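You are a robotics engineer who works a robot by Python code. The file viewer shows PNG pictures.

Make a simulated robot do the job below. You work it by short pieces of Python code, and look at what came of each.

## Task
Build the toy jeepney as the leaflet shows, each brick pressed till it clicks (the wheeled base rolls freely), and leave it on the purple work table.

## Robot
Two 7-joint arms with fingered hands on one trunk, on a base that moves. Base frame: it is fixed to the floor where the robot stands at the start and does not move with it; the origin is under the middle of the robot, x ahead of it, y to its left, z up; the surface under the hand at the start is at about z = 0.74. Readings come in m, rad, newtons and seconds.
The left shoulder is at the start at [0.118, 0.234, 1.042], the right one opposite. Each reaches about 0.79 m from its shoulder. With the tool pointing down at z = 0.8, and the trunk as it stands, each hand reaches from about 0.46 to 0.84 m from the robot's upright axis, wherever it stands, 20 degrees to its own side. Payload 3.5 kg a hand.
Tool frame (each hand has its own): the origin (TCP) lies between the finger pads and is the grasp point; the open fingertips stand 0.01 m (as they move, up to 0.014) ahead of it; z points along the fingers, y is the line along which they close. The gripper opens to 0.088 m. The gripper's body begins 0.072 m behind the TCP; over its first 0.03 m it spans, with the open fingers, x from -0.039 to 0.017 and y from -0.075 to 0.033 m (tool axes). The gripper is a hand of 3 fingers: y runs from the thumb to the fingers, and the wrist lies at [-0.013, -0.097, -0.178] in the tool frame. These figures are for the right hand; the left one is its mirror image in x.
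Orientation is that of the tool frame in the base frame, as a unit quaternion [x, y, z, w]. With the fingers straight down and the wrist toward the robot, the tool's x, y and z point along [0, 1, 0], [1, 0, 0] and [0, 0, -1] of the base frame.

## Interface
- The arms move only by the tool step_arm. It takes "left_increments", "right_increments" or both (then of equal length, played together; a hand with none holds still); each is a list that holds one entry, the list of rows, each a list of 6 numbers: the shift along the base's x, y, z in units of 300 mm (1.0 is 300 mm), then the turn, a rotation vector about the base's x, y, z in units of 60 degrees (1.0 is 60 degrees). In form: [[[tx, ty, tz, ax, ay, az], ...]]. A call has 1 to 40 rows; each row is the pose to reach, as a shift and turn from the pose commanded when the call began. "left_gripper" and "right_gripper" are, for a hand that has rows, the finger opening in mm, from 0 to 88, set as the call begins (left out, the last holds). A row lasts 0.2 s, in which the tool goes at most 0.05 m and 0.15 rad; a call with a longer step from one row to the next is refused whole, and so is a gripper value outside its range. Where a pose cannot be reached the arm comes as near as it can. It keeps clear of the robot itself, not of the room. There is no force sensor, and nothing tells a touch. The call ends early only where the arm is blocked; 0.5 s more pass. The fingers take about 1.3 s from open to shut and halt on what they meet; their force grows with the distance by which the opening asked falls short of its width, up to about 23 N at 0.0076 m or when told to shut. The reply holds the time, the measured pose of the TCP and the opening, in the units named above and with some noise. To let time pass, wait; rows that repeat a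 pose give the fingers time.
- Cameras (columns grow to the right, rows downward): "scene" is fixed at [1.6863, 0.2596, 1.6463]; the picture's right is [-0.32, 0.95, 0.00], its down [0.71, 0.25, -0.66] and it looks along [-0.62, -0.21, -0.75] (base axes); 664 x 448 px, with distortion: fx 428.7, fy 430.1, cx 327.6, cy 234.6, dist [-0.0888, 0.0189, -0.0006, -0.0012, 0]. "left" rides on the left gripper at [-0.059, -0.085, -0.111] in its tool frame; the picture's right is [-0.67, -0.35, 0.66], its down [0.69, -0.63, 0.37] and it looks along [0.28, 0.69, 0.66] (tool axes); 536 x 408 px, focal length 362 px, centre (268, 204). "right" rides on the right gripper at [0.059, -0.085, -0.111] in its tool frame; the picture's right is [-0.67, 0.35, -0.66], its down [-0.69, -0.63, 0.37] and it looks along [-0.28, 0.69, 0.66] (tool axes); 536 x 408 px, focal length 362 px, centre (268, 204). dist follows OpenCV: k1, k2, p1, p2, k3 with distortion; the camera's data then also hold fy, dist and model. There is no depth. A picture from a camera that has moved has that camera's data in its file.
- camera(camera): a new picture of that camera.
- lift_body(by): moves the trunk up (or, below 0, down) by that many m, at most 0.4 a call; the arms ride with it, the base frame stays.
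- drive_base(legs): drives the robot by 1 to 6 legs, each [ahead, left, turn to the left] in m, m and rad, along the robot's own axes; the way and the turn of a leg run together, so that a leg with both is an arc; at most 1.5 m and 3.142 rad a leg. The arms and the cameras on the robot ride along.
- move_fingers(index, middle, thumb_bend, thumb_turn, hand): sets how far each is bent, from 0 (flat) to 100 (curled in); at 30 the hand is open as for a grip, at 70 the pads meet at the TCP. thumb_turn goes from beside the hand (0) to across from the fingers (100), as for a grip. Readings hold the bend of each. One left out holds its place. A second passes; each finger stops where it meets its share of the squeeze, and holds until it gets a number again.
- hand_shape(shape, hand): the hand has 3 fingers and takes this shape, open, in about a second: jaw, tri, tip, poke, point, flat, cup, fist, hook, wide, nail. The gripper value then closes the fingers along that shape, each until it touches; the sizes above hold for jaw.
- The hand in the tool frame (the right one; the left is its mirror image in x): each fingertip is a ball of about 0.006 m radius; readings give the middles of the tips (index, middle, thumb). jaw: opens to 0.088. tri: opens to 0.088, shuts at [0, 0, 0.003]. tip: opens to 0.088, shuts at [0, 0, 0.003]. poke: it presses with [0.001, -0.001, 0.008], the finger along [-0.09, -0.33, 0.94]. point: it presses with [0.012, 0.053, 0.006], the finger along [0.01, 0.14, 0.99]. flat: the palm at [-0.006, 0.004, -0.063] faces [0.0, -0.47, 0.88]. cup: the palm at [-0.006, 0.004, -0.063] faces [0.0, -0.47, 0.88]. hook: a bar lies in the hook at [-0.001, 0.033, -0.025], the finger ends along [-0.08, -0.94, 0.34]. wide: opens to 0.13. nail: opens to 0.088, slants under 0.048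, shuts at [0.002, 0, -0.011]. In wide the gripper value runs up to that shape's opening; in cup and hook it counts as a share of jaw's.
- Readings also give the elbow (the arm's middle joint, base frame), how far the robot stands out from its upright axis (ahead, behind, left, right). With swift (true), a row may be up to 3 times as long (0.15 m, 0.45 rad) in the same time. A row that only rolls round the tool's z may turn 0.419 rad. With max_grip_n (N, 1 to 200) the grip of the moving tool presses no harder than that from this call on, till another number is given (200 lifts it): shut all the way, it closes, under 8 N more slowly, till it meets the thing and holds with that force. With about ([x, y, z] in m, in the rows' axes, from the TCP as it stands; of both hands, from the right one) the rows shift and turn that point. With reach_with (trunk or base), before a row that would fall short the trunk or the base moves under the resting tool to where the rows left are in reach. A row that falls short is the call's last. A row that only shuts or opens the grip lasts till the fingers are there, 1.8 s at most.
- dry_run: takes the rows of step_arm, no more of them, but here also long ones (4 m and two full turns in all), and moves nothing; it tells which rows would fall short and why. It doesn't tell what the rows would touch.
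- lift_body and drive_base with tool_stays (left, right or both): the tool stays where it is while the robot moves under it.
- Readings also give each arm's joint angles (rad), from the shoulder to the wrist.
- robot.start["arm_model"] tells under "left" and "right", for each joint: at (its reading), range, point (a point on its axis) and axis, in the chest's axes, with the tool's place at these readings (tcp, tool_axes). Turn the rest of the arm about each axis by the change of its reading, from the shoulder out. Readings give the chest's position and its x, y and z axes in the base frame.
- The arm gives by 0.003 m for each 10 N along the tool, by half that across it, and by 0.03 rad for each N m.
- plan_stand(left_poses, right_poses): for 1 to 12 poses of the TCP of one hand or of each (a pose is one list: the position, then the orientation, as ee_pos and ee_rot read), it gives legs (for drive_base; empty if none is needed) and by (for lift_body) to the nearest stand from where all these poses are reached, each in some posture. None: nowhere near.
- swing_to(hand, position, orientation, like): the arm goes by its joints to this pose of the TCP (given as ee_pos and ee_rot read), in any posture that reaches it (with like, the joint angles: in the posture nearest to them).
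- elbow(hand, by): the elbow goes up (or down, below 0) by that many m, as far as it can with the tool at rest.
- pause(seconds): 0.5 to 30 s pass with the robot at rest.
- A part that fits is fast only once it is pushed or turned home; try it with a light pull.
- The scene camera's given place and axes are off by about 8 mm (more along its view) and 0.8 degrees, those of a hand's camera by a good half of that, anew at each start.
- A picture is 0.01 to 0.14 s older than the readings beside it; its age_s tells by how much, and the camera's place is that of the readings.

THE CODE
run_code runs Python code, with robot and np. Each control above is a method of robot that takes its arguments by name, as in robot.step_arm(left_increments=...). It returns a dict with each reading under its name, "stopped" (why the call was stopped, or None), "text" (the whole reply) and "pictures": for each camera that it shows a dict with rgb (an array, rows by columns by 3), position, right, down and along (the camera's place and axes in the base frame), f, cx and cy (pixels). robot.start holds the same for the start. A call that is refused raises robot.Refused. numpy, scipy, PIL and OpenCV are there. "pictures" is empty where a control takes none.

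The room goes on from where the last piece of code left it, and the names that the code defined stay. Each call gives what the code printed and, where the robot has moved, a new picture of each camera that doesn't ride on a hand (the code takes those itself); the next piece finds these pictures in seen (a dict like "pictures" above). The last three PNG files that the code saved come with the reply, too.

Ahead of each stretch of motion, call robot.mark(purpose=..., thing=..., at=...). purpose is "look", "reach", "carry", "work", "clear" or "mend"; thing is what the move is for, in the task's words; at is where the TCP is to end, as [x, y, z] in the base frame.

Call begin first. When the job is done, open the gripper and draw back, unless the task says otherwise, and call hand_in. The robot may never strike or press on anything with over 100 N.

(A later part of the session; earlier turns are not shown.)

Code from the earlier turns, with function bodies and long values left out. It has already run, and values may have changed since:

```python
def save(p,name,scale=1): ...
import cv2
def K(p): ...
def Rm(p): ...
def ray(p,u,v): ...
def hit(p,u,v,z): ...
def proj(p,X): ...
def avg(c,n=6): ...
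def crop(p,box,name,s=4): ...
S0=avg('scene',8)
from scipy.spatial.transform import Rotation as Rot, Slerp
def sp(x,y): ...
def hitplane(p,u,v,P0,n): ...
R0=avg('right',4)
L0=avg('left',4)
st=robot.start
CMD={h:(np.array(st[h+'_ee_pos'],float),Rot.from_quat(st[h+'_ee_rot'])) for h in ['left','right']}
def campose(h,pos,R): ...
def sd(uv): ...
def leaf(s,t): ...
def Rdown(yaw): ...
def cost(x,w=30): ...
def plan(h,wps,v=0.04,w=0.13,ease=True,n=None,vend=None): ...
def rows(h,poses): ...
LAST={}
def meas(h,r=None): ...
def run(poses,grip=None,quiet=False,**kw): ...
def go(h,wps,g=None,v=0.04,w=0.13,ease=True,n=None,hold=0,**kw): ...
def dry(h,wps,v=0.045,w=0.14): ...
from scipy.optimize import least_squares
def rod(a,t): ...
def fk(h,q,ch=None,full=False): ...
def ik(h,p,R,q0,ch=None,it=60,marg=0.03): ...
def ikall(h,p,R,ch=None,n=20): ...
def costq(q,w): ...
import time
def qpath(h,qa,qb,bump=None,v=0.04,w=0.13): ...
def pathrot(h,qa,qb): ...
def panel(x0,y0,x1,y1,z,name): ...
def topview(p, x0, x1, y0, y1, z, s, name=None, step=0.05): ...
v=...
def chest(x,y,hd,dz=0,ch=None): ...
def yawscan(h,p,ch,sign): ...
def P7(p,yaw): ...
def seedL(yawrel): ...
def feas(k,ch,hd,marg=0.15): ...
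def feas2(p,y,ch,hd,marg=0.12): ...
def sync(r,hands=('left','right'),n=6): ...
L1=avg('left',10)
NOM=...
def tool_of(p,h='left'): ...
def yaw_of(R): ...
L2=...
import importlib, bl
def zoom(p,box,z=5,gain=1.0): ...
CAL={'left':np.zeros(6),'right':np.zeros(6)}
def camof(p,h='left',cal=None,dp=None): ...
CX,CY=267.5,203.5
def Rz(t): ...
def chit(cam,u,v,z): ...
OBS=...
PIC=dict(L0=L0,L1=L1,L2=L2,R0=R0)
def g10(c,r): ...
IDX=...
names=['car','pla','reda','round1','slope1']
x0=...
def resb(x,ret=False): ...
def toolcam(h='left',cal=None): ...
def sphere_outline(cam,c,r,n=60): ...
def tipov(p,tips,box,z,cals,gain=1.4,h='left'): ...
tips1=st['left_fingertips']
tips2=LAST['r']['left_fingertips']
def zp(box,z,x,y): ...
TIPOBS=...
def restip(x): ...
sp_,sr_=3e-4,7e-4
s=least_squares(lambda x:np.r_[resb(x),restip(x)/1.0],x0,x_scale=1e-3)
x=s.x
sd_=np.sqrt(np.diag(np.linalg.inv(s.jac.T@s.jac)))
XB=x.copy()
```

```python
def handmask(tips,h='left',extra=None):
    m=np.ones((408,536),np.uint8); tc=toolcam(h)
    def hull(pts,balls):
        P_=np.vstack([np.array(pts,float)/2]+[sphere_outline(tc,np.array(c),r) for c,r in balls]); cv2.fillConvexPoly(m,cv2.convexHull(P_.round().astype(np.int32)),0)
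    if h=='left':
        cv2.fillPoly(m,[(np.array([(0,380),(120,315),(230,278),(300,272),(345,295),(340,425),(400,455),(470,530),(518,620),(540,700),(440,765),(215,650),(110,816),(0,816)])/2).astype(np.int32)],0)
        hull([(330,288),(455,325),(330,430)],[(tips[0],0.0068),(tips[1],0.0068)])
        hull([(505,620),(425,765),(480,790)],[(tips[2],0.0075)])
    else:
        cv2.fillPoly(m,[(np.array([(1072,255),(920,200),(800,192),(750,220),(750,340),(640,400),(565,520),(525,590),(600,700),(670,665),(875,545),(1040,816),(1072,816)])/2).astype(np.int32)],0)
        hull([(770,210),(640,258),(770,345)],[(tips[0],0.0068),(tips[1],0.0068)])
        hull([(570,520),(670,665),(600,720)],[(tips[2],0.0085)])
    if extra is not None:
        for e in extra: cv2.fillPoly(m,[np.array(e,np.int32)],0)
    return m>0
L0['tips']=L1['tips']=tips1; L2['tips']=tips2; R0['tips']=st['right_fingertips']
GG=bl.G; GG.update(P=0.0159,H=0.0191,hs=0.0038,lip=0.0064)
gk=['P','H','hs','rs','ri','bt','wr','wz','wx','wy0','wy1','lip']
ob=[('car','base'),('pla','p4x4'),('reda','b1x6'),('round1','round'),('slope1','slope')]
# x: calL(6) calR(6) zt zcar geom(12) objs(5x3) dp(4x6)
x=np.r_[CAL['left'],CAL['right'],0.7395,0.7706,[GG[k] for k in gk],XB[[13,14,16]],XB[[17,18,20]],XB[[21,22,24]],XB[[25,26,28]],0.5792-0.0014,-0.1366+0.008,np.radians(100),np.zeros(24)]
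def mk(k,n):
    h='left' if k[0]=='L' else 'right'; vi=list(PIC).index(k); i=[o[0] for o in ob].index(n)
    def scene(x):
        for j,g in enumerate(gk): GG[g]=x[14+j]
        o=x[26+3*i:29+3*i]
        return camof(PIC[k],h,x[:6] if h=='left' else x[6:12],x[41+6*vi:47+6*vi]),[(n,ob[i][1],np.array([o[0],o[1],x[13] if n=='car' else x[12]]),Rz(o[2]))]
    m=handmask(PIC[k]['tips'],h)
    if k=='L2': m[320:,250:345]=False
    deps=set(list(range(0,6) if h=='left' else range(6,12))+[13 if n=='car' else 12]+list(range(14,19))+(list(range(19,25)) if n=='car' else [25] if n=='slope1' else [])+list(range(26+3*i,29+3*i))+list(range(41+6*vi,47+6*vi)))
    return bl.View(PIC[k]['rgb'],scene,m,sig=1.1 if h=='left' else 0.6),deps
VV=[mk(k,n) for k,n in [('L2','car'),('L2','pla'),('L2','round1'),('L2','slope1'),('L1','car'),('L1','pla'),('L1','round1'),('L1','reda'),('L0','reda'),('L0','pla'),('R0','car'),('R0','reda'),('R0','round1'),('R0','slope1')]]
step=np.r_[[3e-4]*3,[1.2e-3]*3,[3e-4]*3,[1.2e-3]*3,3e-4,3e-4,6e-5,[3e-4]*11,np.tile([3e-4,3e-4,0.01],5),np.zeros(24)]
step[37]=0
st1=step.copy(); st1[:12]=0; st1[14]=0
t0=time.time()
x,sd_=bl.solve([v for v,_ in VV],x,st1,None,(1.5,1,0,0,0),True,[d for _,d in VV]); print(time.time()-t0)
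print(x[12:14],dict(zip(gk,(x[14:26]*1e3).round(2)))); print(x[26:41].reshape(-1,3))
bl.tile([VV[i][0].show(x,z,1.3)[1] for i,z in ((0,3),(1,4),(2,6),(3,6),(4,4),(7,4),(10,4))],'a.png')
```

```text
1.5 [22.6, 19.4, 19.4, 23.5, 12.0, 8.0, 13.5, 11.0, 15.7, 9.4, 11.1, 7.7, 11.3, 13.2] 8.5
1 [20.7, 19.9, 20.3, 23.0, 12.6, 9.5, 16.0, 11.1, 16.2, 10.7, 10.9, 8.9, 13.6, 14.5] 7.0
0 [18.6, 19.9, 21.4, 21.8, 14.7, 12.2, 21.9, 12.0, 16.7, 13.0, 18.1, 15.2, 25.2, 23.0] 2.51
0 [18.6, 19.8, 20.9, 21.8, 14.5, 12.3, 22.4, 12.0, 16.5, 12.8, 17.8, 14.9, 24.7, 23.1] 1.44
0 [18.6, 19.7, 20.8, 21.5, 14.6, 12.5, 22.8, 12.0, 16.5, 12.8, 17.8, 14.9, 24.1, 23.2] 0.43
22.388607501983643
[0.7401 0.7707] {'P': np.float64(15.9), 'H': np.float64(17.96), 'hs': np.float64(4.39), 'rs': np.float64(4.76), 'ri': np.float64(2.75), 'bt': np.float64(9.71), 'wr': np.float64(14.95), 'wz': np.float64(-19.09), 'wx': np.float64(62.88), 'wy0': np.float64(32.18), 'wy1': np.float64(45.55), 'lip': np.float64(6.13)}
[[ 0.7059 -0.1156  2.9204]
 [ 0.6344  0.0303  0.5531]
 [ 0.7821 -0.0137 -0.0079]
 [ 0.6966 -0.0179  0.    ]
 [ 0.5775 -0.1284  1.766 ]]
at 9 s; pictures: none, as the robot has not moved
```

View /workdir/runs/start0/a.png

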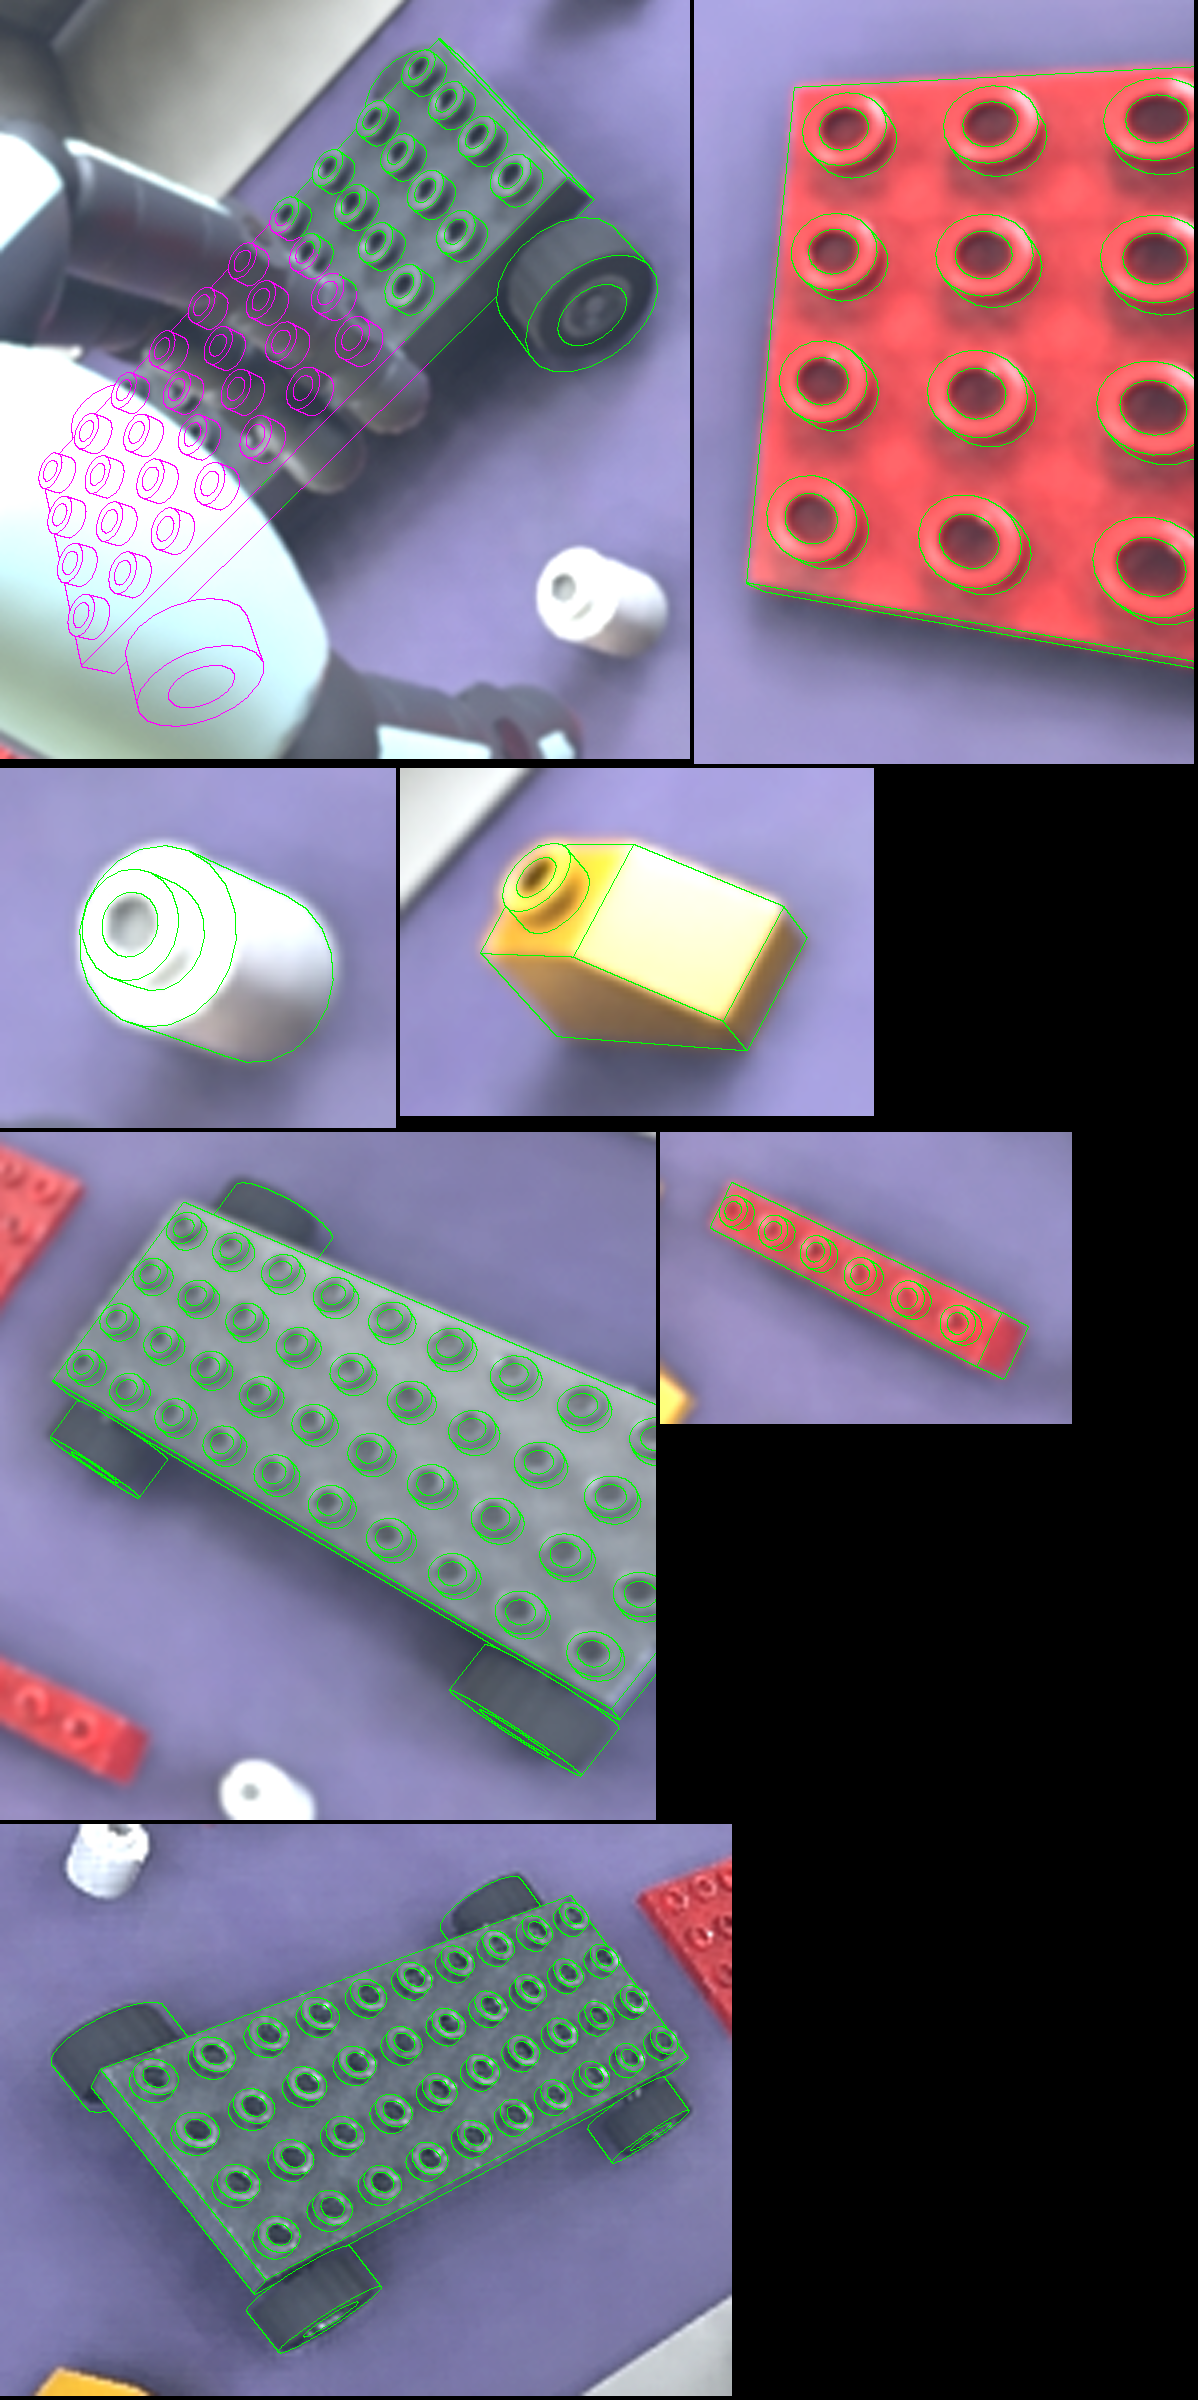

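```python
class Extra:
    def __init__(s,f): s.f=f; s.rms=0
    def prep(s,x,e): pass
    def res(s,x): return (s.f(x)*np.sqrt(10)).astype(np.float32)
x[15]=0.0191; x[12]=0.739
st2=step.copy(); st2[15]=0; st2[41:]=np.tile([2e-4]*3+[6e-4]*3,4)
pr0=x.copy(); pr0[:12]=0; sig=np.full(len(x),1.); sig[:12]=np.tile([.005]*3+[.01]*3,2); sig[41:]=np.tile([1.5e-4]*3+[4e-4]*3,4)
ex_=Extra(lambda x:restip(x)/0.5)
xf,sd_=bl.solve([v for v,_ in VV]+[ex_],x,st2,(pr0,sig),(0,0,0,0,0,0),True,[d for _,d in VV]+[set(range(12))])
print(xf[:12]*1e3,sd_[:6]*1e3); print(xf[12:14],dict(zip(gk,(xf[14:26]*1e3).round(2).tolist()))); print(xf[26:41].reshape(-1,3)); print(xf[41:].reshape(-1,6)*1e3); print(restip(xf))
```

```text
0 [18.6, 21.4, 20.8, 25.7, 14.5, 13.0, 23.9, 12.1, 16.0, 14.0, 17.7, 15.0, 25.6, 24.5, 0] 3.39
0 [18.5, 19.7, 20.5, 21.9, 13.4, 10.2, 16.3, 12.2, 15.6, 12.8, 17.6, 14.7, 25.9, 22.5, 0] 0.72
0 [18.6, 19.6, 20.5, 21.7, 12.9, 9.8, 13.1, 12.5, 15.6, 12.6, 17.6, 14.7, 26.2, 22.6, 0] 1.43
0 [18.5, 19.6, 20.5, 21.7, 12.7, 9.8, 12.5, 12.5, 15.6, 12.8, 17.6, 14.7, 26.1, 22.5, 0] 2.38
0 [18.5, 19.6, 20.5, 21.7, 12.6, 9.8, 12.1, 12.4, 15.6, 12.8, 17.6, 14.7, 26.0, 22.5, 0] 2.88
0 [18.5, 19.6, 20.5, 21.7, 12.6, 9.8, 12.0, 12.4, 15.7, 12.9, 17.6, 14.7, 26.0, 22.5, 0] 2.79
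[  2.4847   7.3476  -2.29    -0.7105 -16.6576   0.0256  -8.1175   1.4778   6.2616   9.0736  -8.334   -0.4711] [0.1527 0.1548 0.1881 0.5038 0.5048 0.6296]
[0.7389 0.7705] {'P': 16.02, 'H': 19.1, 'hs': 4.45, 'rs': 4.76, 'ri': 2.75, 'bt': 12.62, 'wr': 15.83, 'wz': -19.6, 'wx': 62.35, 'wy0': 33.22, 'wy1': 45.54, 'lip': 7.31}
[[ 0.7062 -0.1158  2.9197]
 [ 0.6346  0.0303  0.5511]
 [ 0.7822 -0.0135 -0.0097]
 [ 0.6968 -0.0179  0.    ]
 [ 0.5775 -0.1283  1.7597]]
[[ 0.1002  0.0926  0.0194  0.0395 -0.2794  0.1992]
 [-0.1903  0.0392 -0.1251  0.2634  0.4293 -0.0529]
 [ 0.2571 -0.0705  0.0584 -0.2975 -0.1298  0.2605]
 [-0.035   0.0031  0.0036  0.0723 -0.0924 -0.1659]]
[ 0.9933  1.3249  1.3647 -0.615  -0.2589 -0.67   -1.8572 -1.1293 -0.1168  0.7086 -0.0927 -0.5755]
at 9 s; pictures: none, as the robot has not moved
```

```python
CAL['left']=xf[:6].copy(); CAL['right']=xf[6:12].copy(); XF=xf.copy()
GG.update(P=0.016,H=0.0192,hs=0.0045,rs=0.00475,ri=0.00275,bt=0.0128,wr=0.0158,wz=-0.0196,wx=0.0624,wy0=0.0332,wy1=0.0455,lip=0.0068)
ZT=0.7388; ZC=0.7705
CAR=np.array([0.7062,-0.1158,ZC,2.9197])
LOG=[]
def shot(h='left',n=6):
    p=avg(h,n); p['tips']=LAST['r'][h+'_fingertips']; p['h']=h; p['pos'],p['R']=tool_of(p,h); LOG.append(p); return p
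def resync(p):
    h=p['h']; e=(p['pos']-CMD[h][0])*1e3; print('true',p['pos'],'yaw %.2f'%yaw_of(p['R']),'off mm',e.round(2),'deg',np.degrees((p['R']*CMD[h][1].inv()).as_rotvec()).round(2))
    CMD[h]=(p['pos'].copy(),p['R'])
def mark(pu,th,at): robot.mark(purpose=pu,thing=th,at=[round(float(v),4) for v in at])
p=shot(); resync(p)
Rg=Rdown(-103); tg=np.array([0.6968,-0.0179,ZT+0.013+0.0026])-Rg.apply([0.0018,0.001,0])
mark('reach','white round brick',tg)
r=go('left',[(tg+[0,0,0.03],Rg),(tg,Rg)],v=0.022,quiet=True)
p=shot(); resync(p); L3=p; print(tg, r['left_ee_pos'])
save(p,'a.png',2)
```

```text
true [ 0.6946 -0.0044  0.8144] yaw -103.83 off mm [-0.37  1.65 -0.63] deg [-0.11  0.18  0.17]
true [ 0.6958 -0.0183  0.7557] yaw -103.34 off mm [ 0.52 -1.83  1.26] deg [ 0.14  0.   -0.34]
[ 0.6953 -0.0165  0.7544] [0.695, -0.0168, 0.7575]
at 10 s; pictures: scene, a.png
```

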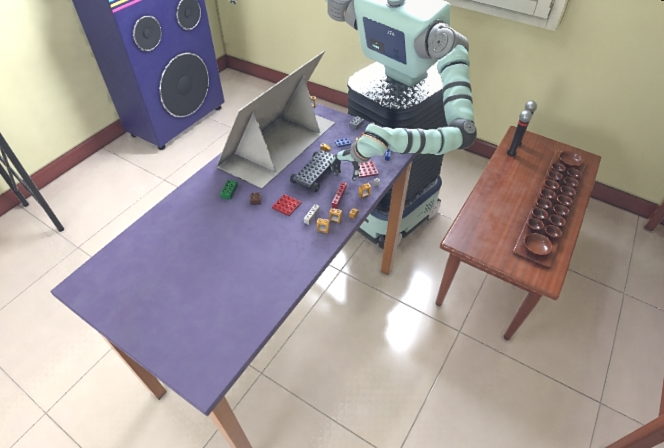

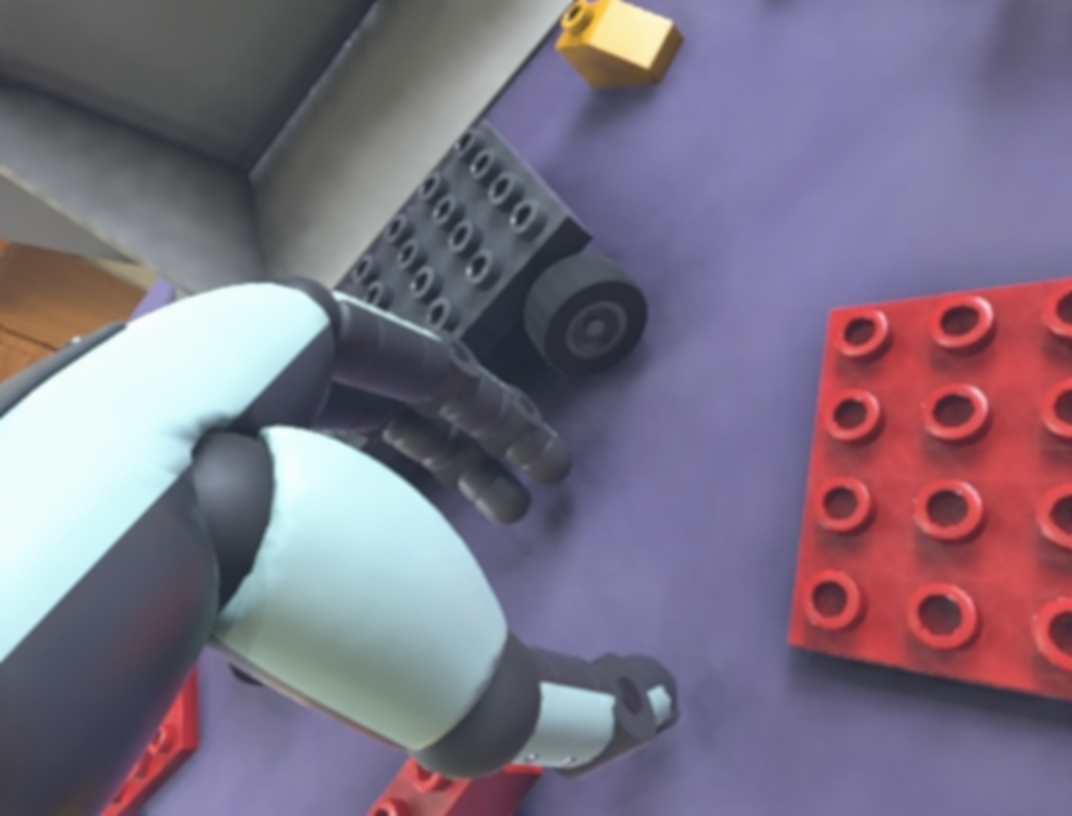

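```python
S1=avg('scene',8)
bl.tile([zoom(S0,(290,110,430,240),5),zoom(S1,(290,110,430,240),5)],'a.png')
print(r['text'])
print(bl.proj3(camof(L3),[0.6968,-0.0179,0.75])*2)
CMD['left']=(L2['pos'],L2['R']); print([ (p_.round(4).tolist()) for p_,_ in plan('left',[(tg+[0,0,0.03],Rg),(tg,Rg)],v=0.022)]); CMD['left']=(L3['pos'],L3['R']) if 0 else (p['pos'].copy(),p['R'])
```

```text
clock: 10.0
left_ee_pos: [0.695, -0.0168, 0.7575]
left_ee_rot: [0.993, -0.117, 0.002, 0.0]
left_grip_width: 0.0439
left_shape: jaw
left_bend: [50.0, 50.0, 50.0, 100.0]
left_fingertips: [[-0.0053, 0.0281, 0.0027], [0.0094, 0.0287, 0.0021], [-0.0003, -0.0279, 0.0023]]
left_joint angles: [0.869, 0.925, -0.4, 1.592, 1.986, -1.592, -0.349]
left_elbow: [0.551, 0.2939, 0.8908]
right_ee_pos: [0.1692, -0.6029, 1.0766]
right_ee_rot: [0.79, 0.023, 0.371, -0.488]
right_grip_width: 0.0878
right_shape: jaw
right_bend: [30.0, 30.0, 30.0, 97.0]
right_fingertips: [[0.0047, 0.0484, 0.0022], [-0.0092, 0.0503, 0.0033], [0.0002, -0.0498, 0.0008]]
right_joint angles: [1.607, 2.325, -1.442, 1.372, -0.958, 1.888, -2.974]
right_elbow: [-0.1024, -0.4277, 1.1509]
left joints allow a turn about the tool's z of: [3.84, -2.094]
trunk travel left (down, up): [-0.125, 0.33]
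robot x, y, heading: [0.096, 0.0384, -0.48]
stands out: [0.602, 0.248, 0.516, 0.74]
chest position: [0.1457, 0.0122, 1.0392]
chest axes: [[0.8513, -0.441, -0.2844], [0.4602, 0.8878, 0.0009], [0.2521, -0.1316, 0.9587]]
[[588.2745 580.232 ]]
Traceback (most recent call last):
  File "code31", line 6, in <module>
    CMD['left']=(L2['pos'],L2['R']); print([ (p_.round(4).tolist()) for p_,_ in plan('left',[(tg+[0,0,0.03],Rg),(tg,Rg)],v=0.022)]); CMD['left']=(L3['pos'],L3['R']) if 0 else (p['pos'].copy(),p['R'])
                 ~~^^^^^^^
KeyError: 'pos'
at 10 s; pictures: a.png
```

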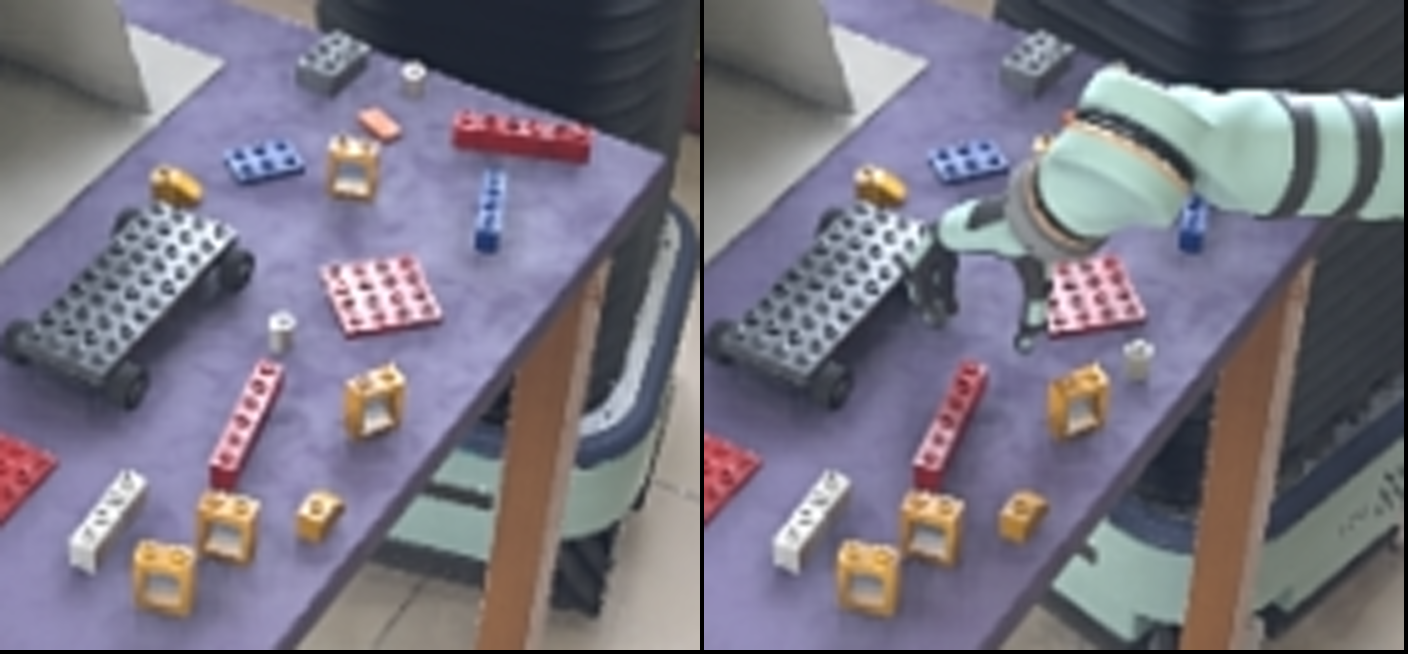

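```python
Ks=K(S0); Kn=Ks.copy(); Kn[1,1]=Kn[0,0]
def und(p):
    mx,my=cv2.initUndistortRectifyMap(Ks,np.array(p['dist']),None,Kn,(664,448),cv2.CV_32FC1); return cv2.remap(p['rgb'],mx,my,cv2.INTER_CUBIC)
Us,_,Vs=np.linalg.svd(Rm(S0)); MS=Us@Vs
def scam(c=None):
    c=SC if c is None else c
    return (np.array(S0['position'])+c[:3],MS@cv2.Rodrigues(np.array(c[3:6],float))[0].T,428.7,327.6-0.5,234.6-0.5)
KIND=dict(car='base',round1='round',round2='round',slope1='slope',slope2='slope',grey='b2x3',blue='b1x4',reda='b1x6',redb='b1x6',bplate='p2x3',tile='tile',w1='win2',w2='win2',w3='win2',w4='win2',pla='p4x4',plb='p4x4',white='b1x4',brown='b2x2',green='b2x4',screen='win4')
TB=dict(pla=xf[29:32].copy(),reda=xf[32:35].copy(),round1=xf[35:38].copy(),slope1=xf[38:41].copy())
def tobj(n,o=None):
    o=TB[n] if o is None else o; return (n,KIND[n],np.array([o[0],o[1],ZT]),Rz(o[2]))
def carobj(c=None):
    c=CAR if c is None else c; return ('car','base',np.array(c[:3]),Rz(c[3]))
# far bricks from the left picture L1
init=dict(slope2=(0.835,0.048,190),w2=(0.742,0.055,125),w3=(0.872,0.005,92),w4=(0.92,-0.015,95),plb=(0.868,-0.15,-13),white=(0.885,-0.064,-10),brown=(0.872,-0.248,25),green=(0.872,-0.348,8))
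ims=[]
def fit_table(n,pics,o0,sched=(4,3,2,2,1,1,0,0,0),others=True,sig=None):
    vs=[]
    for p in pics:
        if 'dist' in p: cam=scam(); rgb=und(p); m=None; sg=0.7
        else: h=p.get('h','left'); cam=camof(p,h); rgb=p['rgb']; m=handmask(p['tips'],h,p.get('xm')); sg=1.1 if h=='left' else 0.6
        vs.append(bl.View(rgb,lambda x,cam=cam:(cam,[tobj(n,x)]),m,sg))
    o,sd=bl.solve(vs,o0,[3e-4,3e-4,0 if KIND[n]=='round' else 0.01],None,sched); return o,sd,vs
R0['h']='right'
for n,(a_,b_,c_) in init.items():
    o,sd,vs=fit_table(n,[L1],[a_,b_,np.radians(c_)]); TB[n]=o; print(n,o[:2],np.degrees(o[2]).round(1),round(vs[0].rms,1)); ims.append(vs[0].show(o,5)[1])
bl.tile(ims,'a.png')
```

```text
slope2 [0.8359 0.049 ] 167.7 10.8
w2 [0.748  0.0559] 131.4 23.3
w3 [0.8756 0.0046] 89.2 18.2
w4 [ 0.9228 -0.0169] 95.5 31.0
plb [ 0.8646 -0.151 ] -13.1 11.3
white [ 0.8838 -0.0655] -9.3 15.7
brown [ 0.875  -0.2463] 24.9 10.5
green [ 0.8639 -0.341 ] 6.0 11.8
at 10 s; pictures: a.png
```

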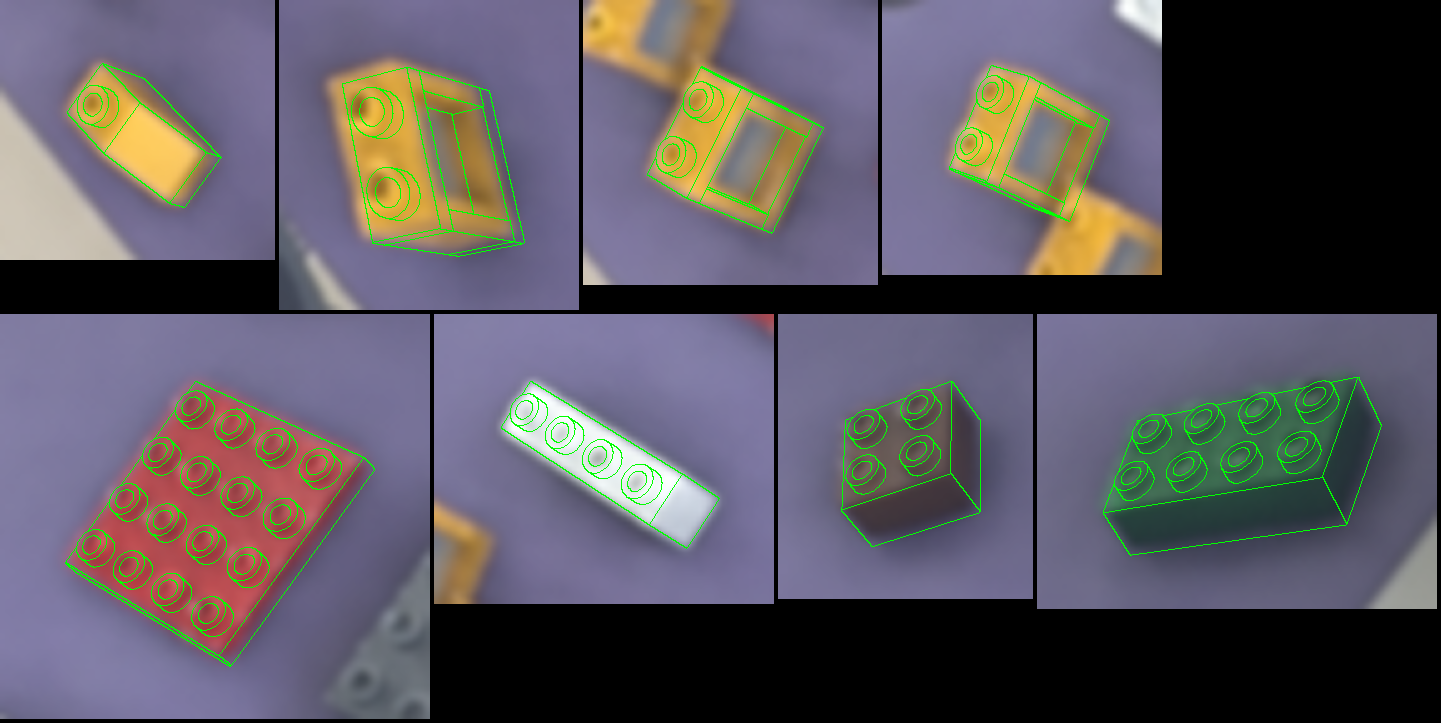

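```python
GG.update(wf=0.005,wt=0.008,wb=0.006)
U0=und(S0)
kn=['pla','reda','round1','slope1','slope2','plb','white','brown','green']
# rough start from picked pixels
pp=dict(pla=sp(997,773),plb=sp(521,988),brown=sp(333,935),green=sp(178,885),round1=sp(877,805))
zz=dict(pla=0.0075,plb=0.0075,brown=0.021,green=0.021,round1=0.023)
def rs_(c):
    return np.r_[np.concatenate([bl.proj3(scam(c),[*TB[n][:2],ZT+zz[n]])[0]-cv2.undistortPoints(np.array([[uv]],float),Ks,np.array(S0['dist']),P=Kn)[0,0] for n,uv in pp.items()]),c/np.array([.01]*3+[.014]*3)*0.5]
SC=least_squares(rs_,np.zeros(6),x_scale=1e-3).x
vs=[bl.View(U0,lambda c,n=n:(scam(c),[tobj(n)]),None,0.7) for n in kn]+[bl.View(U0,lambda c:(scam(c),[carobj()]),None,0.7)]
SC,sd=bl.solve(vs,SC,[1e-3]*3+[7e-4]*3,(np.zeros(6),np.array([.01]*3+[.014]*3)),(1,0,0,0,0,0)); print(SC*1e3,sd*1e3)
def shit(u,v,z): return chit(scam(),*cv2.undistortPoints(np.array([[[u,v]]],float),Ks,np.array(S0['dist']),P=Kn)[0,0],z)
ims=[]
for n,(uv,z,yw) in dict(round2=(sp(1036,503),0.023,0),grey=(sp(940,482),0.021,-15),blue=(sp(1130,660),0.021,10),redb=(sp(1167,568),0.021,97),bplate=(sp(857,610),0.008,125),tile=(sp(996,567),0.006,45),w1=(sp(966,594),0.04,97)).items():
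    c=shit(*uv,ZT+z); o,sd,vs=fit_table(n,[S0],[c[0],c[1],np.radians(yw)],(1,1,0,0,0,0,0)); TB[n]=o; print(n,o[:2],np.degrees(o[2]).round(1)); ims.append(vs[0].show(o,7)[1])
c=shit(*zp((290,110),5,1138-704,347),ZT+0.023); o,sd,vs=fit_table('round1',[S1],[c[0],c[1],0],(1,1,0,0,0,0)); print(o); TB['round1']=o; ims.append(vs[0].show(o,7)[1])
bl.tile(ims,'a.png')
```

```text
[-6.574  -0.0929 -2.6523 -7.8261 -0.4568 -5.0213] [0.9824 0.7182 1.0926 0.7535 0.6084 0.7657]
round2 [ 0.4071 -0.0081] 0.0
grey [ 0.4042 -0.0686] -16.6
blue [0.5351 0.0791] 9.6
redb [0.4478 0.0815] 97.7
bplate [ 0.5235 -0.083 ] 125.2
tile [ 0.4576 -0.0183] 53.2
w1 [ 0.5312 -0.0178] 97.3
[0.6921 0.0817 0.    ]
at 10 s; pictures: a.png
```

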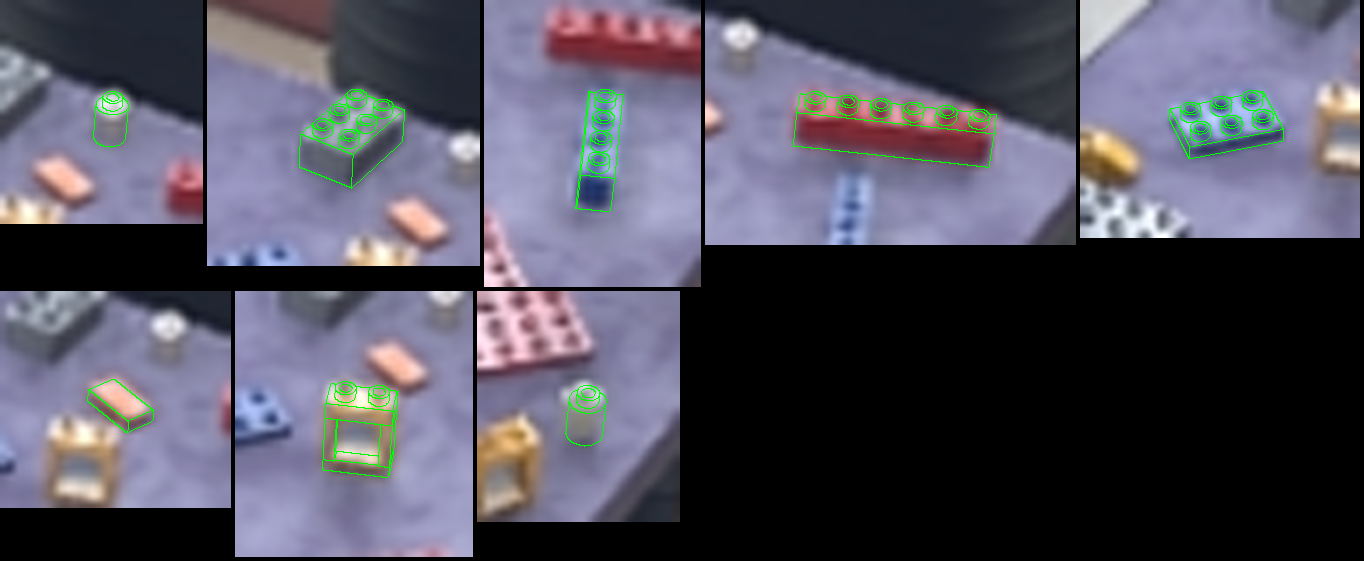

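```python
CMD['left']=(tg-np.array([-0.37,1.65,-0.63])*1e-3,Rot.from_rotvec(-np.radians([-0.11,0.18,0.17]))*Rg)
def look(h='left',n=6):
    p=shot(h,n); p['off']=p['pos']-CMD[h][0]; p['roff']=(p['R']*CMD[h][1].inv()).as_rotvec()
    print('true',p['pos'],'yaw %.2f'%yaw_of(p['R']),'off mm',(p['off']*1e3).round(2),'deg',np.degrees(p['roff']).round(2)); return p
c0=CMD['left'][0]
tg=np.array([*TB['round1'][:2],ZT+0.0156])-Rg.apply([0.0018,0.001,0])
mark('mend','white round brick',tg)
r=go('left',[(c0+[0,0.008,0.04],Rg),([0.692,0.05,0.815],Rg),(tg+[0,0,0.055],Rg)],v=0.035,quiet=True,hold=1)
p=look(); L4=p
o,sd,vs=fit_table('round1',[p],TB['round1']); print(o,sd)
bl.tile([vs[0].show(o,6)[1],zoom(p,(0,0,536,408),1)],'a.png')
```

```text
true [0.6892 0.0855 0.8094] yaw -102.79 off mm [-1.37  2.46  0.04] deg [ 0.25 -0.08  0.21]
[0.6908 0.0791 0.    ] [0.0001 0.0001 0.    ]
at 12 s; pictures: scene, a.png
```

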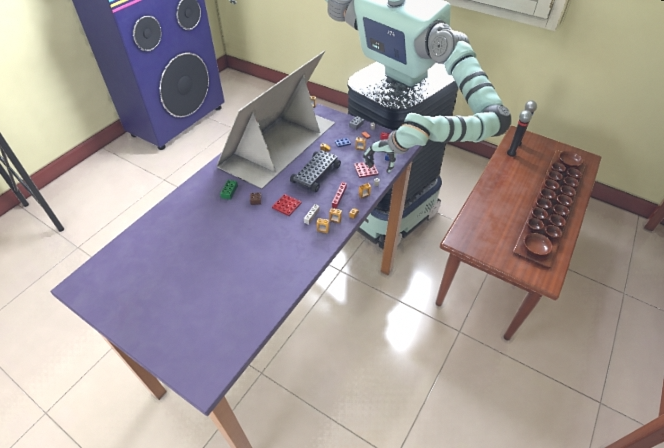

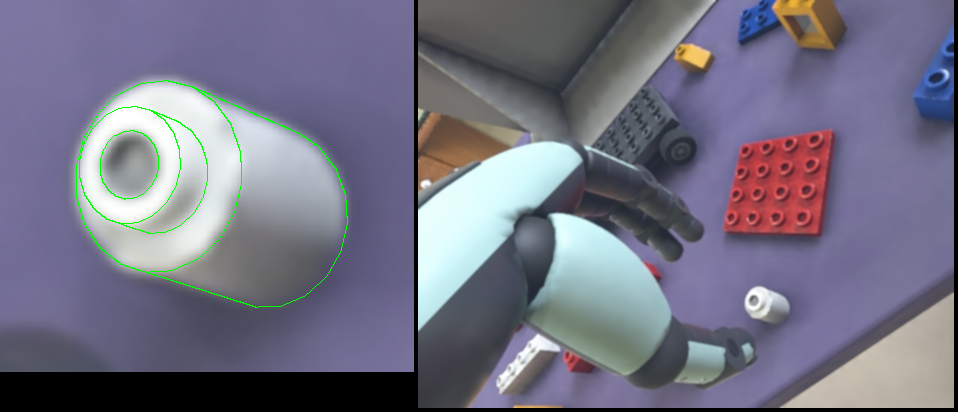

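```python
def fit_car(pics,c0,placed=(),sched=(1,0,0,0,0),freez=True):
    vs=[]
    for p in pics:
        h=p.get('h','left'); cam=camof(p,h)
        vs.append(bl.View(p['rgb'],lambda x,cam=cam:(cam,[carobj(x)]),handmask(p['tips'],h,p.get('xm')),1.1))
    o,sd=bl.solve(vs,c0,[3e-4,3e-4,3e-4*freez,0.005],None,sched); return o,sd,vs
for nm,p_ in (('L1',L1),('L2',L2),('L3',L3),('L4',L4)):
    o,sd,vs=fit_table('pla',[p_],TB['pla'],(1,0,0,0)); o2,_,_=fit_car([p_],CAR,freez=False); print(nm,o*1e3,o2*1e3)
print(r['left_ee_pos'],r['chest position'],r['robot x, y, heading'])
```

```text
L1 [634.9457  30.2606 550.855 ] [ 706.7585 -115.9988  770.5    2919.4408]
L2 [634.3642  30.4255 550.7532] [ 705.8383 -115.4098  770.5    2921.6318]
L3 [635.455   29.3468 552.1585] [ 707.0311 -116.2573  770.5    2920.1512]
L4 [634.6495  31.0057 553.397 ] [ 705.9857 -113.2615  770.5    2911.6237]
[0.6878, 0.0865, 0.812] [0.1457, 0.0126, 1.0391] [0.096, 0.0384, -0.48]
at 12 s; pictures: none, as the robot has not moved
```

```python
o,sd,vs=fit_table('round1',[L4],TB['round1']); TB['round1']=o
def rel(p,tg,R=None):
    """command that brings the tool to tg,R as measured in picture p"""
    h=p['h']; return (np.array(tg)-p['off'], None if R is None else Rot.from_rotvec(-p['roff']*0.5)*R)
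tg=np.array([*o[:2],ZT+0.0156])-Rg.apply([0.0018,0.001,0]); c,Rc=rel(L4,tg,Rg)
mark('reach','white round brick',tg)
r=go('left',[(c+[0,0,0.03],Rc),(c,Rc)],v=0.022,quiet=True,hold=1)
p=look(); L5=p
o,sd,vs=fit_table('round1',[p],TB['round1'],(2,1,0,0,0)); print(o,sd,'in tool',p['R'].inv().apply([*o[:2],ZT]-p['pos'])*1e3)
bl.tile([vs[0].show(o,6)[1],zoom(p,(0,0,536,408),1)],'a.png')
```

```text
true [0.6899 0.0791 0.7538] yaw -102.81 off mm [-0.72  1.05 -0.51] deg [ 0.25 -0.12  0.29]
[0.6911 0.078  0.    ] [0.0001 0.0001 0.    ] in tool [ 1.3305  0.8413 15.0464]
at 13 s; pictures: scene, a.png
```

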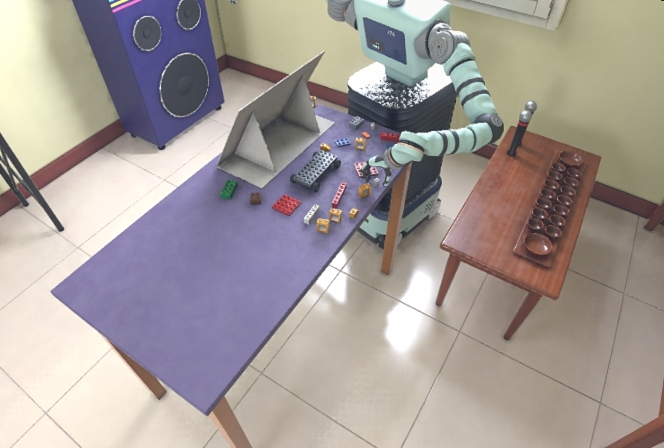

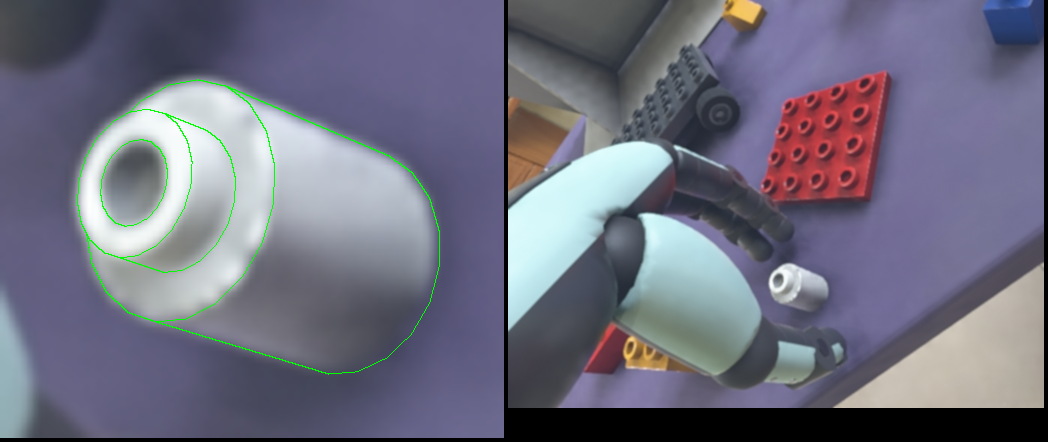

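```python
def grip(h,g,n=1,**kw):
    r=run({h:[CMD[h]]*n},{h:g},quiet=True,**kw); print('w',r[h+'_grip_width'],'tips',(np.array(r[h+'_fingertips'])*1e3).round(1).tolist(),'t',r['clock']); return r
r=grip('left',0)
p=look(); L6=p
m=handmask(p['tips']); im=p['rgb'].copy(); e=cv2.morphologyEx(m.astype(np.uint8),cv2.MORPH_GRADIENT,np.ones((2,2)))>0; im[e]=(255,0,255)
bl.tile([zoom(p,(220,210,360,350),5),zoom(dict(rgb=im),(140,120,400,400),2.5)],'a.png')
```

```text
w 0.0061 tips [[-6.3, 5.7, 4.7], [9.3, 6.4, 3.5], [0.1, -13.4, 2.7]] t 14.7
true [0.6899 0.079  0.7541] yaw -102.81 off mm [-0.73  0.99 -0.22] deg [ 0.27 -0.16  0.3 ]
at 15 s; pictures: scene, a.png
```

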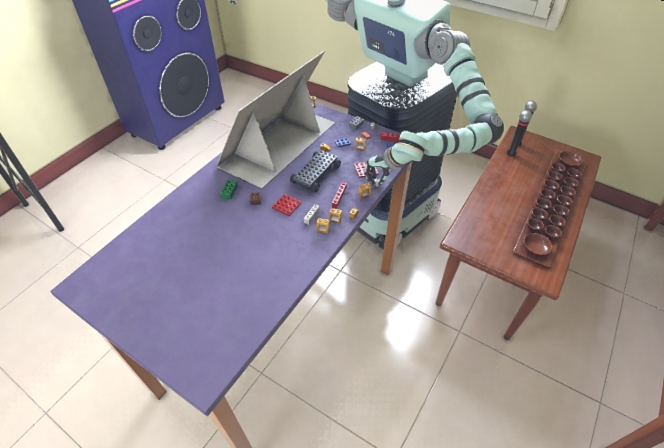

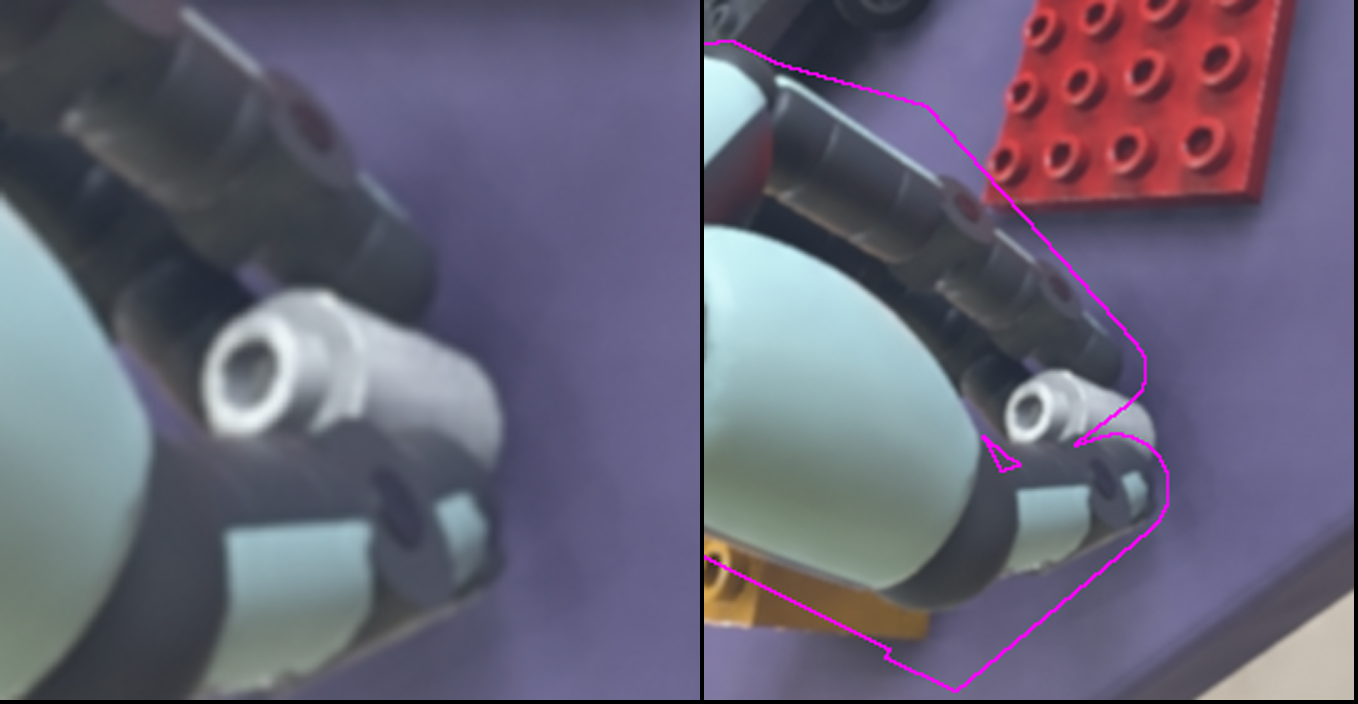

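```python
src=open('bl.py').read()
src=src.replace("""        D=A[:,sel].T; y=obs[sel]; wt=np.ones(len(y))
""","""        # background from the pixels just outside the model
        if ids[0]==0:
            wb=((A[0]>0.96)&ok).astype(np.float32); num=0; den=1e-9
            for sg,kk in ((1.5+extra,1),(4+extra,0.02),(12,1e-4)):
                num=num+kk*cv2.GaussianBlur(obs*wb[...,None],(0,0),sg); den=den+kk*cv2.GaussianBlur(wb,(0,0),sg)[...,None]
            s.bg=(num/den).astype(np.float32); y=(obs-A[0][...,None]*s.bg)[sel]; A=A[1:]; ids=ids[1:]
        else: s.bg=np.zeros((h,w,3),np.float32); y=obs[sel]
        D=A[:,sel].T; wt=np.ones(len(y)); cov=D.sum(1)
""")
src=src.replace("mu=np.average(y,0,wt);","mu=(y*wt[:,None]).sum(0)/((cov*wt).sum()+1e-6);")
src=src.replace("s.col=np.zeros((n+60,3),np.float32)+mu; s.col[ids]=c","s.col=np.zeros((n+90,4),np.float32); s.col[1:,:3]=mu; s.col[ids,:3]=c; s.col[0,3]=1")
src=src.replace("Rr[sel]=r*wt[:,None]; Wm=np.zeros((h,w),np.float32); Wm[sel]=wt; sg=6+2*extra","Rr[sel]=r*(wt*cov)[:,None]; Wm=np.zeros((h,w),np.float32); Wm[sel]=wt*cov*cov; sg=5+2*extra")
src=src.replace("e=np.linalg.norm(r-s.field[sel],axis=1); s.sc=2.5*np.median(e)+3","e=np.linalg.norm(r-s.field[sel]*cov[:,None],axis=1); s.sc=2.5*np.median(e[cov>0.1])+3")
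src=src.replace("wt=1/(1+(e/(2.5*np.median(e)+2))**2)","wt=1/(1+(e/(2.5*np.median(e[cov>0.1])+2))**2)")
src=src.replace("if sel.sum()<20: s.col=None; return","if (sel&(fg>0.5)).sum()<20: s.col=None; return")
src=src.replace("return s.blur(cv2.resize(s.col[lab],(x1-x0,y1-y0),interpolation=cv2.INTER_AREA))+s.field","a=s.blur(cv2.resize(np.take(s.col,lab,axis=0),(x1-x0,y1-y0),interpolation=cv2.INTER_AREA)); return a[...,:3]+a[...,3:]*s.bg+(1-a[...,3:])*s.field")
open('bl.py','w').write(src); gg=dict(GG); importlib.reload(bl); GG=bl.G; GG.update(gg)
def thumbmask(tips,extra=None):
    m=np.ones((408,536),np.uint8); tc=toolcam('left'); T=np.array(tips[2]); k=np.clip((-T[1]-0.0134)/(0.0279-0.0134),-0.5,1.6)
    cv2.fillPoly(m,[np.array([(0,190),(60,158),(115,139),(150,136),(170,148),(168,212),(200,226),(228,255),(246,283),(252,296+k*16),(258,340),(220,383),(107,325),(55,408),(0,408)],np.int32)],0)
    u=bl.proj3(tc,T)[0]; dip=u+np.array([-13,-5])*(1+0.1*k)
    P_=np.vstack([[(250,297+k*15),(215,380),(260,375)],sphere_outline(tc,T,0.0066),dip+(15+k)*np.c_[np.cos(np.arange(20)*.314),np.sin(np.arange(20)*.314)]])
    cv2.fillConvexPoly(m,cv2.convexHull(P_.round().astype(np.int32)),0)
    for e in extra or []: cv2.fillPoly(m,[np.array(e,np.int32)],0)
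    return m>0
def handmask(tips,h='left',extra=None):
    m=thumbmask(tips,extra).astype(np.uint8); tc=toolcam(h); k=np.clip((tips[0][1]-0.006)/0.022,0,2)
    P_=np.vstack([[(165,143),(215+5*k,178-8*min(k,1.7)),(165,215),(235,270-12*k)],sphere_outline(tc,np.array(tips[0]),0.0068),sphere_outline(tc,np.array(tips[1]),0.0068),bl.proj3(tc,tips[0])[0]+np.array([[-4,-30]])])
    cv2.fillConvexPoly(m,cv2.convexHull(P_.round().astype(np.int32)),0); return m>0
FLIP=np.diag([1.,-1,-1])   # an upright part in tool axes: x along tool x
def hobj(n,x,yaw0=0):
    """held part in tool frame. x: place of underside middle, small turn about tool axes"""
    return (n,KIND[n],np.array(x[:3]),cv2.Rodrigues(np.array(x[3:6],float))[0]@FLIP@Rz(np.radians(yaw0)))
def fit_held(n,p,x0,yaw0=0,sig=(3e-3,3e-3,3e-3,0.1,0.1,0.1),sched=(2,1,1,0,0,0,0,0),xm=None,prior=None):
    v=bl.View(p['rgb'],lambda x:(toolcam('left'),[hobj(n,x,yaw0)]),thumbmask(p['tips'],xm),1.1)
    step=[2e-4]*3+[0.012]*3
    if KIND[n]=='round': step[5]=0
    x,sd=bl.solve([v],x0,step,(np.array(x0 if prior is None else prior,float),np.array(sig)),sched)
    print('held',n,(x[:3]*1e3).round(2),'deg',np.degrees(x[3:]).round(1),'sd',(sd[:3]*1e3).round(2),np.degrees(sd[3:]).round(1),'rms',round(v.rms,1)); return x,v
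hx,v=fit_held('round1',L6,[0.0015,-0.002,0.0153,0,0,0])
hx5,v5=fit_held('round1',L5,[0.0013,0.001,0.015,0,0,0])
bl.tile([*v.show(hx,8),v5.show(hx5,6)[1]],'a.png')
```

```text
Traceback (most recent call last):
  File "code38", line 20, in <module>
    open('bl.py','w').write(src); gg=dict(GG); importlib.reload(bl); GG=bl.G; GG.update(gg)
                                               ~~~~~~~~~~~~~~~~^^^^
ImportError: module bl not in sys.modules
at 15 s; pictures: none, as the robot has not moved
```

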